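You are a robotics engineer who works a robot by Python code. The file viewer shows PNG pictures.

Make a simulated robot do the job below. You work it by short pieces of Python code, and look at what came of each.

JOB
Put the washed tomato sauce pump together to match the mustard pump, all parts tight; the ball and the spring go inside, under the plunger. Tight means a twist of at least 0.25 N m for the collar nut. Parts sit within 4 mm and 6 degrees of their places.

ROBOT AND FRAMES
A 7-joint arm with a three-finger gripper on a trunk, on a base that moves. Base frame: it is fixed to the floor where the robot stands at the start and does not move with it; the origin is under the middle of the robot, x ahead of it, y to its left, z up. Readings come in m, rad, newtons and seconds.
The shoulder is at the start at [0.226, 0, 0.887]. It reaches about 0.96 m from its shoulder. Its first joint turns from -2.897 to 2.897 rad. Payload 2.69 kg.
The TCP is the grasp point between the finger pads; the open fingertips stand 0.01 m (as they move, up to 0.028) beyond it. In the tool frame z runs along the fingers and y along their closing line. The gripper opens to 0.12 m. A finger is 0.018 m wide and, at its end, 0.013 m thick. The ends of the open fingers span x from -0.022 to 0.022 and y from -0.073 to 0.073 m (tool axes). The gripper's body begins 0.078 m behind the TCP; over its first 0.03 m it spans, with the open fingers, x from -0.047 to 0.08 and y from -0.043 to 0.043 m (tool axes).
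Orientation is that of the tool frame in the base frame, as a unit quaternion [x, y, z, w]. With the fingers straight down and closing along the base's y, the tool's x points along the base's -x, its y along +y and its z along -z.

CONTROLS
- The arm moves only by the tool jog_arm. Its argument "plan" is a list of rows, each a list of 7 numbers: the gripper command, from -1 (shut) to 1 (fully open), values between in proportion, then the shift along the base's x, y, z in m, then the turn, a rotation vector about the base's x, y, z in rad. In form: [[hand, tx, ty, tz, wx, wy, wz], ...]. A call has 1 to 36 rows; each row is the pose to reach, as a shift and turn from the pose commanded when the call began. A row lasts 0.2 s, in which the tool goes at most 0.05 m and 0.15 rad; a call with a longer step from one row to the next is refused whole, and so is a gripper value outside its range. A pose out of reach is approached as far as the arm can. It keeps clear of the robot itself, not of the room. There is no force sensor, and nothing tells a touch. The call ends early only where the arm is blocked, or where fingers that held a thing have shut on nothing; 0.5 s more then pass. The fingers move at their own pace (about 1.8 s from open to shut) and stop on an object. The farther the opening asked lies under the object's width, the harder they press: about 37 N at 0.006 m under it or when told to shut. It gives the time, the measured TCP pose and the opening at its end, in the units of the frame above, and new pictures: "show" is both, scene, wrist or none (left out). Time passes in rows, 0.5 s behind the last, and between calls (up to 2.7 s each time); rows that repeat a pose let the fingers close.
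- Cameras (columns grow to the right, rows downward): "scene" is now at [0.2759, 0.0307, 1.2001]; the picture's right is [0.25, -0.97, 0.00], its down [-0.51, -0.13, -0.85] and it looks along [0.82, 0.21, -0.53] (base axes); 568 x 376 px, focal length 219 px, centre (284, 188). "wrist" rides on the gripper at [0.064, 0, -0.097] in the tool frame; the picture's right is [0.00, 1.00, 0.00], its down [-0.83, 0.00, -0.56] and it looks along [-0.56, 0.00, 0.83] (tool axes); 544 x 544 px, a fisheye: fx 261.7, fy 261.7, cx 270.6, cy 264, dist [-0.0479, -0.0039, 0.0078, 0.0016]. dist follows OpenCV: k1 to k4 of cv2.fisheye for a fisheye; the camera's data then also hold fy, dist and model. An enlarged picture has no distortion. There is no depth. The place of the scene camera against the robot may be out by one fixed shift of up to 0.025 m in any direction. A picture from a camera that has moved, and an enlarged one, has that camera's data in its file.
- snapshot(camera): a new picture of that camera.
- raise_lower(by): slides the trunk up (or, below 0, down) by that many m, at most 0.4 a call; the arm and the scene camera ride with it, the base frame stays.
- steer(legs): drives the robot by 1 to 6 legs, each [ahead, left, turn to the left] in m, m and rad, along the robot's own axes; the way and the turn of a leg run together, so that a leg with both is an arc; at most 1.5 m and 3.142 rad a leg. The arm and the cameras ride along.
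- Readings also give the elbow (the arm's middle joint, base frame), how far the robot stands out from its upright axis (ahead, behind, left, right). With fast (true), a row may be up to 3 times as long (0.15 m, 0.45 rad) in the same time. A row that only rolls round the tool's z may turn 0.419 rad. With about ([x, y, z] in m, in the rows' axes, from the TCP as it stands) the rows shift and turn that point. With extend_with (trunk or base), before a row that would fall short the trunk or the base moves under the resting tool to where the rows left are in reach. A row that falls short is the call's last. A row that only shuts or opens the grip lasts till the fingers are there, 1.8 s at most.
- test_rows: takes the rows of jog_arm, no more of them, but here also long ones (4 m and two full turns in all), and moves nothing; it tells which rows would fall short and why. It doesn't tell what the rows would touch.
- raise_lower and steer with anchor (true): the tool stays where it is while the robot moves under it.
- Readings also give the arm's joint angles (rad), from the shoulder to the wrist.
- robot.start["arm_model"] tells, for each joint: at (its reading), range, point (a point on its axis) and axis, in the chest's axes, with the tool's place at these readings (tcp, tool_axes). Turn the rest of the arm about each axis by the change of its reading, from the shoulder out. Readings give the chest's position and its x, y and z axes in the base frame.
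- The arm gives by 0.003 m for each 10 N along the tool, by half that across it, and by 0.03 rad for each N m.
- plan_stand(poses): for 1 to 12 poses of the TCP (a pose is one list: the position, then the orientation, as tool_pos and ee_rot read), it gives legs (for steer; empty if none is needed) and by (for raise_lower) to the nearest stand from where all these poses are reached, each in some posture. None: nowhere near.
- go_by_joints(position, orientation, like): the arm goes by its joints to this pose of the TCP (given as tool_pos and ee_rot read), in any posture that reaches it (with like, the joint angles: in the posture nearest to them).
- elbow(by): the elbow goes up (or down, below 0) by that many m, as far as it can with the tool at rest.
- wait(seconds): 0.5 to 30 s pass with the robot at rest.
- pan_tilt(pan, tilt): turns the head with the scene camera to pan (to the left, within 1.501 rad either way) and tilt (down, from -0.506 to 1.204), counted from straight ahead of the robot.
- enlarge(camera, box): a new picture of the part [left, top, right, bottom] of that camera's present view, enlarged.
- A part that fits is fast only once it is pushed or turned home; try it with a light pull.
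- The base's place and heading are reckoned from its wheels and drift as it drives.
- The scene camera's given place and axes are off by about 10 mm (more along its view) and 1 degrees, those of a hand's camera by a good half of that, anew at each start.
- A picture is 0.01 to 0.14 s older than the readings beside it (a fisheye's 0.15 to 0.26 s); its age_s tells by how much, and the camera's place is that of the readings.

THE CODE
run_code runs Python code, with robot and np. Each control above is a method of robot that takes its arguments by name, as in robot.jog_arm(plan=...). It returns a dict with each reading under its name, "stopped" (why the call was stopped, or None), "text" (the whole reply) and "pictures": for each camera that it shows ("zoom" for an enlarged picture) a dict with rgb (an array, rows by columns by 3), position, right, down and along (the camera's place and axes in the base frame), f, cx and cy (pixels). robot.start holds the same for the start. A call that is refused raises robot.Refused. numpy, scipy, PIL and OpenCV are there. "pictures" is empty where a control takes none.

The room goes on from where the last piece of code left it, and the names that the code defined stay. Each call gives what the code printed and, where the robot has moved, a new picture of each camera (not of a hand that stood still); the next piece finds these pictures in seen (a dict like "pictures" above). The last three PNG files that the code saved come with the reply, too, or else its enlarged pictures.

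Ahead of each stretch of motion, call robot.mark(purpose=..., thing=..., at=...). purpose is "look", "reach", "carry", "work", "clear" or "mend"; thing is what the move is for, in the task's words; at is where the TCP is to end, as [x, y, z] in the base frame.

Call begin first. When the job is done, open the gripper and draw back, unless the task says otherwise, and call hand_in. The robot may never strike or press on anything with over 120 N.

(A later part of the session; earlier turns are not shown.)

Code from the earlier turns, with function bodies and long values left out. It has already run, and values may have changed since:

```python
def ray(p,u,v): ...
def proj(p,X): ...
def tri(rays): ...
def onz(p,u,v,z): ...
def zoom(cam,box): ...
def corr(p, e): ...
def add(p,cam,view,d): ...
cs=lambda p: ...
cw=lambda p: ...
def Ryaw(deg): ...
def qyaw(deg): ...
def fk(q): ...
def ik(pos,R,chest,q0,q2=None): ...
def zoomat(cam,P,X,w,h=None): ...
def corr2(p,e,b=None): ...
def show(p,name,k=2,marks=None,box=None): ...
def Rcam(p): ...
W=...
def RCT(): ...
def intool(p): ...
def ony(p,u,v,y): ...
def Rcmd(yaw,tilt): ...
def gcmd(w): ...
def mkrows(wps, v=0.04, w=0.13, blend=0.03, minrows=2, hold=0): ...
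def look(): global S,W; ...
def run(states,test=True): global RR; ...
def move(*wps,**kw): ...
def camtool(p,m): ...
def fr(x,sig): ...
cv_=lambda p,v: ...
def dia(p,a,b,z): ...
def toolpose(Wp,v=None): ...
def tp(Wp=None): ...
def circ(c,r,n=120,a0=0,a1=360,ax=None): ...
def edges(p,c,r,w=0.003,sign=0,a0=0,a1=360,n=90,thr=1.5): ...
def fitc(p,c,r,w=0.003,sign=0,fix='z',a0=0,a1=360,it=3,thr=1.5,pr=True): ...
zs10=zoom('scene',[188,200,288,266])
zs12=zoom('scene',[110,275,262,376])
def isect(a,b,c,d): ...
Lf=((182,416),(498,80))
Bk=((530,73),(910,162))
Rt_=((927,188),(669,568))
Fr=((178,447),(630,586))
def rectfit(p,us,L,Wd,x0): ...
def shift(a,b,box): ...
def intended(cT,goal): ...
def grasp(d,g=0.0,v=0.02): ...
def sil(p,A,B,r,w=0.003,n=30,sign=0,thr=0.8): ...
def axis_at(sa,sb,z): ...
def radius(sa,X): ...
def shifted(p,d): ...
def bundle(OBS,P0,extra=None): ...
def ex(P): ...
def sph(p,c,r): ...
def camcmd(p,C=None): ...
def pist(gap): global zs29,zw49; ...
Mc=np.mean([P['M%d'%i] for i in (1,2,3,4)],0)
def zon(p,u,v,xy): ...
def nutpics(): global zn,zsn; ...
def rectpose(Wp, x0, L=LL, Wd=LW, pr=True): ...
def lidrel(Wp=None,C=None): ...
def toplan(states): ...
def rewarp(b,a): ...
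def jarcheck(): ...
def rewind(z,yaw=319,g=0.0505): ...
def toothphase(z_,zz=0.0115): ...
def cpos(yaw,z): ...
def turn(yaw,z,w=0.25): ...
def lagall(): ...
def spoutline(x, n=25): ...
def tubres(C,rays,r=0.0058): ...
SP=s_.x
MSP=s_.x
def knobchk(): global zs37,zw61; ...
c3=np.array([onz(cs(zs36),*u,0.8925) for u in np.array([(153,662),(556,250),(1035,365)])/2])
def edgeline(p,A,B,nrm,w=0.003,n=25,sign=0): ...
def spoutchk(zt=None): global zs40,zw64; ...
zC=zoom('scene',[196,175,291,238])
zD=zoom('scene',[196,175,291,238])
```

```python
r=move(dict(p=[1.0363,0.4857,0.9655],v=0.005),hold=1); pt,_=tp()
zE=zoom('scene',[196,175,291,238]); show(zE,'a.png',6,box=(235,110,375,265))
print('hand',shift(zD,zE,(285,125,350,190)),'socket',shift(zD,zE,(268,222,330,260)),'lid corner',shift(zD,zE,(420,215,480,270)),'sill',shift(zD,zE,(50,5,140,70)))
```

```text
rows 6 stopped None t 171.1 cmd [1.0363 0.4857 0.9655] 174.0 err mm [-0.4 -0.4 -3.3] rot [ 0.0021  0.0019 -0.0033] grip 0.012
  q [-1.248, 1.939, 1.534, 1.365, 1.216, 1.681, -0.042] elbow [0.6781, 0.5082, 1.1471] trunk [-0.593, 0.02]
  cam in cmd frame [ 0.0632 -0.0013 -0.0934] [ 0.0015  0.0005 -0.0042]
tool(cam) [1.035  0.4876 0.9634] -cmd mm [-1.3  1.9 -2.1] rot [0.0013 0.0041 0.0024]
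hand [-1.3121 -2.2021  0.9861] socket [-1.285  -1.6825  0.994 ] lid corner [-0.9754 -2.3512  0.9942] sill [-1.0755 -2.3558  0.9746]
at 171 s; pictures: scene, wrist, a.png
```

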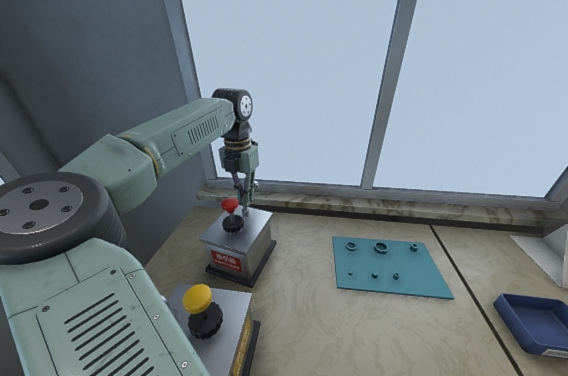

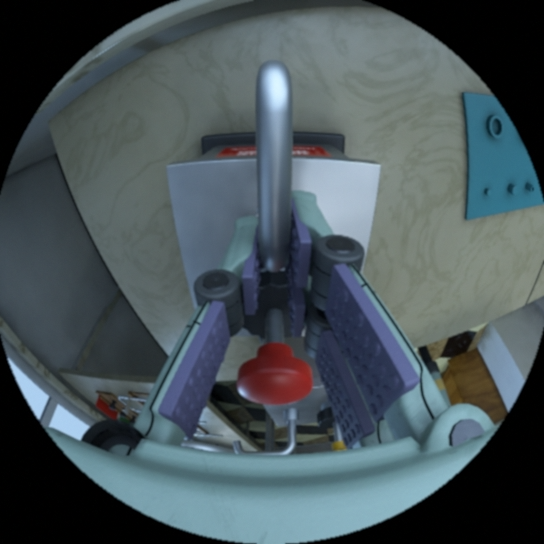

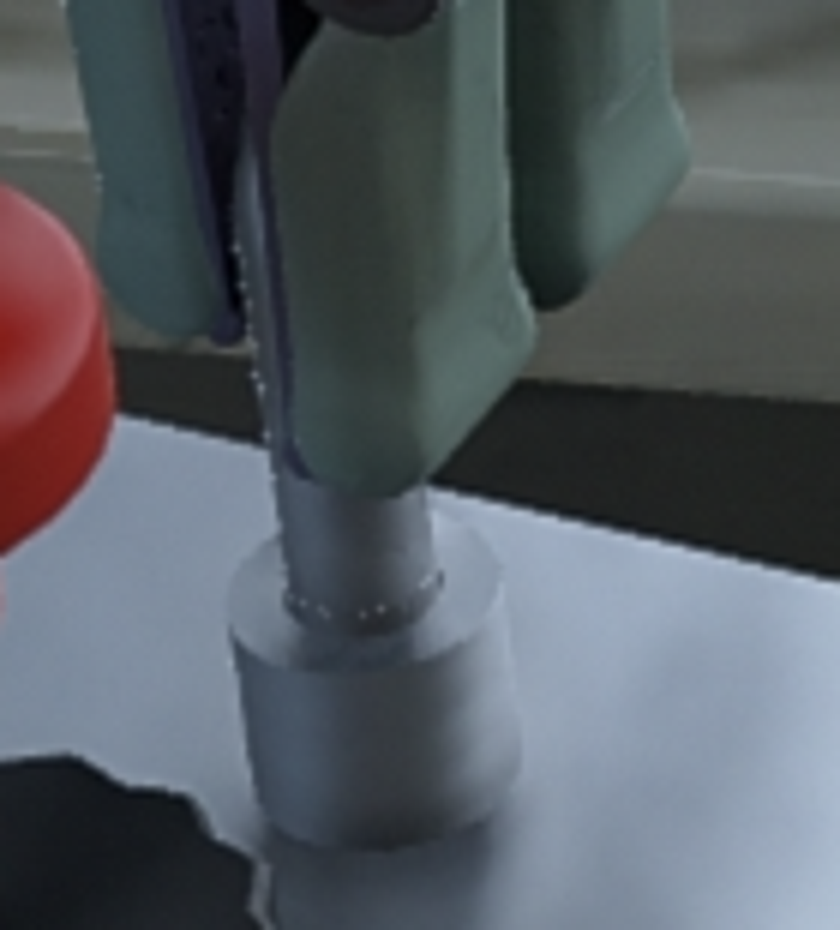

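```python
robot.mark(purpose='clear',thing='spout',at=[0.96,0.33,1.08])
st=mkrows([dict(p=[1.0363,0.4857,0.9618],v=0.01)],minrows=1); op=st[-1].copy(); op[6]=0.034
run(np.vstack([st,op]))
zw65=zoom('wrist',[150,50,400,300])
move(dict(d=[0,0,0.07],v=0.025),dict(p=[0.98,0.36,1.07],yaw=120,g=0.12)); tp()
```

```text
rows 2 stopped None t 172.0 cmd [1.0363 0.4857 0.9618] 174.0 err mm [ 1.7  0.1 -0.9] rot [ 0.0021  0.0019 -0.0033] grip 0.034
  q [-1.243, 1.937, 1.536, 1.361, 1.218, 1.679, -0.044] elbow [0.6814, 0.5046, 1.1472] trunk [-0.593, 0.02]
  cam in cmd frame [ 0.0642  0.0003 -0.0941] [ 0.0024  0.0007 -0.0046]
rows 12 stopped None t 174.9 cmd [0.98 0.36 1.07] 120.0 err mm [ 1.6 -1.8 -0.7] rot [ 0.0062 -0.0013 -0.0045] grip 0.1199
  q [-1.264, 2.025, 1.227, 1.6, 1.089, 1.866, 0.557] elbow [0.6639, 0.4939, 1.1832] trunk [-0.593, 0.02]
  cam in cmd frame [ 0.0639 -0.0002 -0.0958] [ 0.002  -0.001  -0.0031]
tool(cam) [0.9802 0.3612 1.0704] -cmd mm [0.2 1.2 0.4] rot [0.0057 0.0017 0.0014]
at 175 s; pictures: scene, wrist, 587_zoom.png
```

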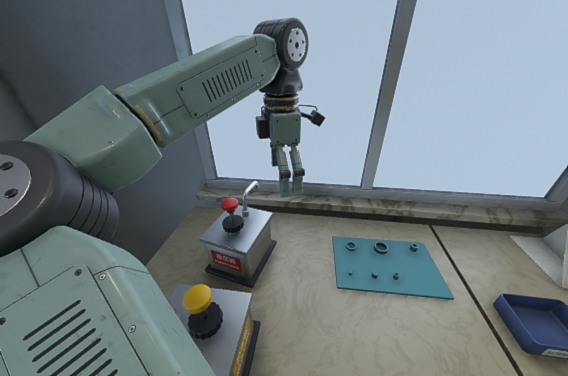

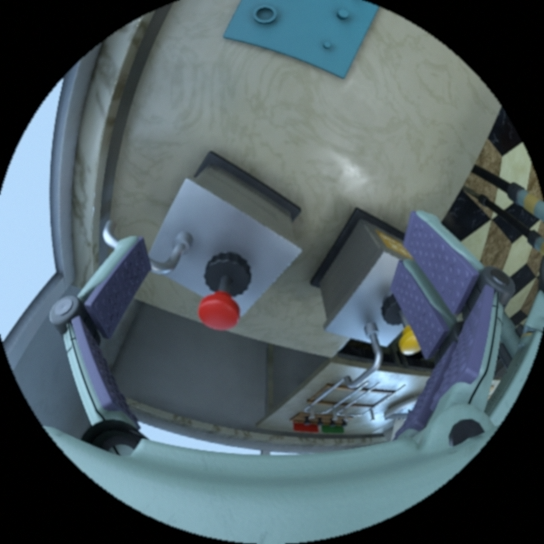

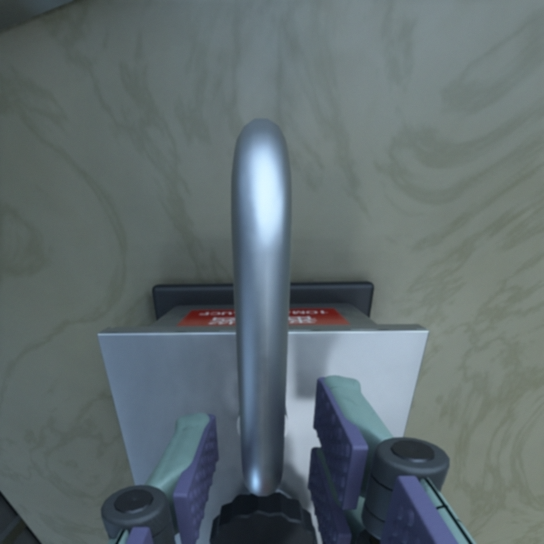

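```python
zF=zoom('scene',[170,172,300,288]); zG=zoom('scene',[110,275,262,376]); zH=zoom('wrist',[95,160,315,340])
def model(c,yaw,p):
    u=np.array([np.cos(yaw),np.sin(yaw),0]); v=np.array([-u[1],u[0],0]); c=np.array(c); bo=c-0.02*u; so=c+0.045*u
    K=[c+a*0.079*u+b*0.069*v for a,b in((-1,1),(-1,-1),(1,-1),(1,1))]
    return [(proj(p,np.vstack([np.linspace(K[i-1],K[i],14) for i in range(4)])),'lime'),(proj(p,circ(bo+[0,0,0.0305],0.0275,40)),'cyan'),(proj(p,circ(bo+[0,0,0.0885],0.021,40)),'blue'),(proj(p,spoutline(np.r_[so[:2],c[2]+MSP[2]-Mc[2],yaw,SP[4:]])[::8]),'magenta')]
Tc=(c3[0]+c3[2])/2
show(zF,'a.png',2.5,model(Tc,np.radians(-6.0),cs(zF)),box=(100,0,500,376)); show(zG,'b.png',1.5,model(Mc,np.radians(96.8),cs(zG))); show(zH,'c.png',1.5)
print('lid centre',Tc,'jar centre',np.array([onz(cs(zs10),*(isect(*a,*b)/2),0.8905) for a,b in [(Lf,Fr),(Rt_,Fr),(Rt_,Bk),(Lf,Bk)]]).mean(0))
print('mustard moved px',shift(zs12,zG,(270,30,430,250))); jarcheck();
```

```text
lid centre [0.9828 0.4906 0.8925] jar centre [0.982  0.4895 0.8905]
mustard moved px [-0.0897 -1.0248  0.9555]
label [0.0585 0.0399 0.983 ] foot [ 0.1262 -0.0368  0.9973] sill [ 0.0166 -0.2229  0.975 ]
at 175 s; pictures: a.png, b.png, c.png
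```

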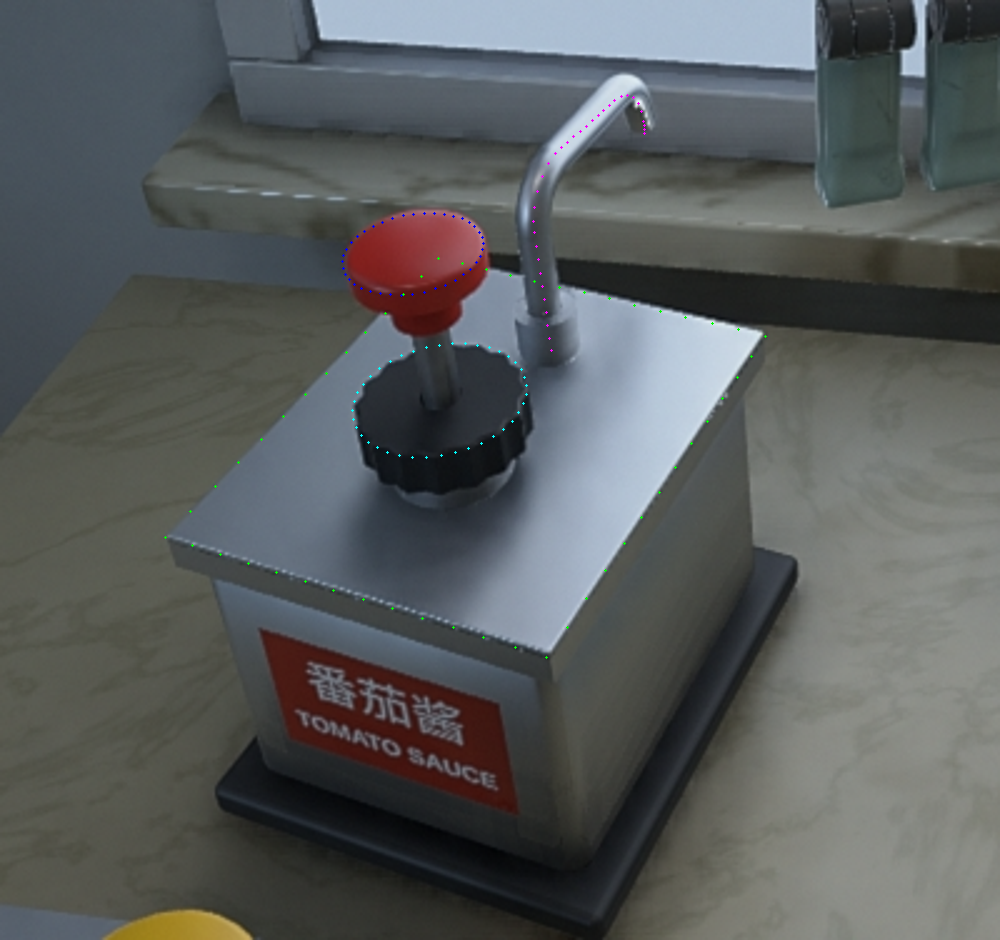

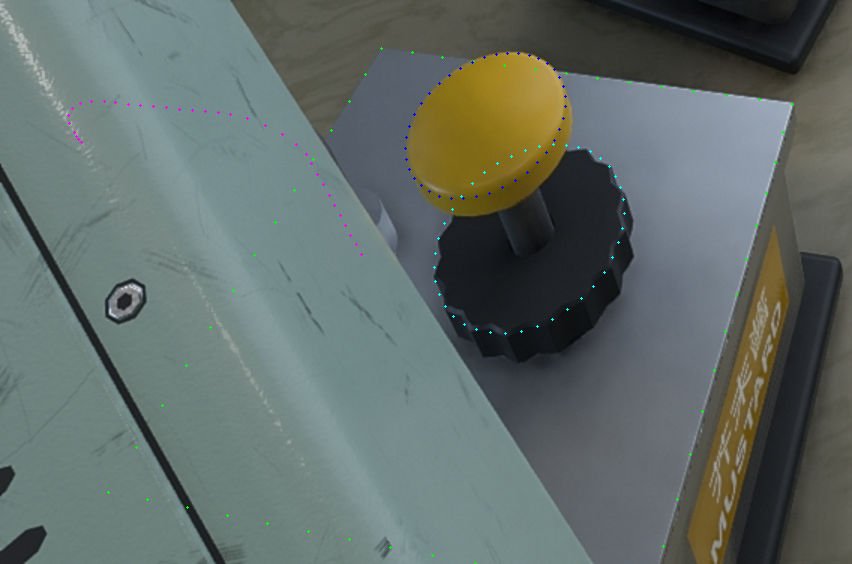

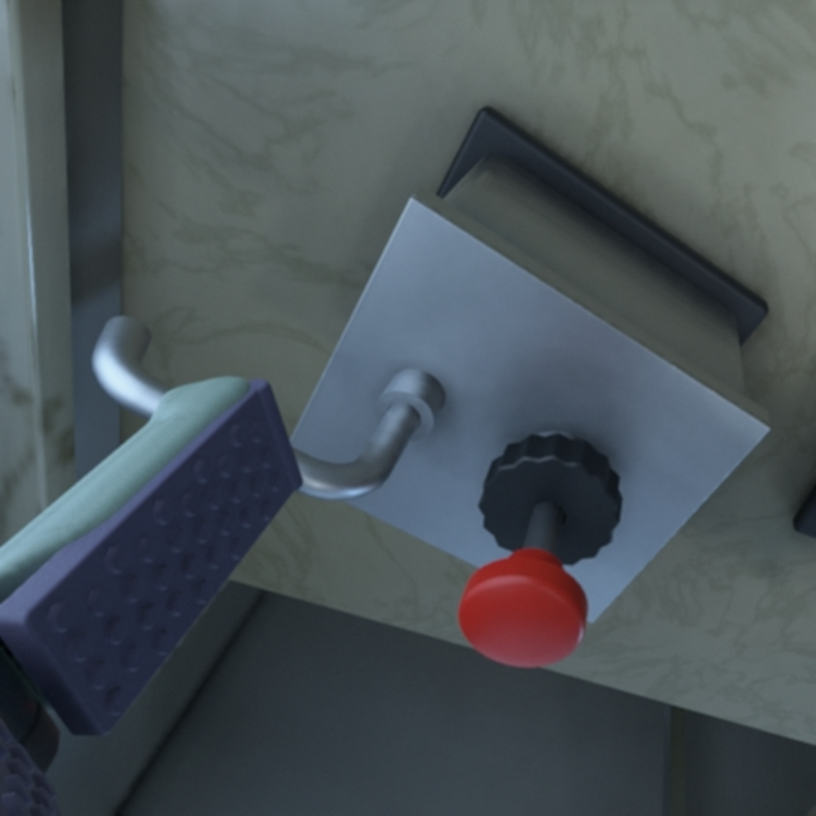

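Request:
hand_in()

```text
Handed in.
```

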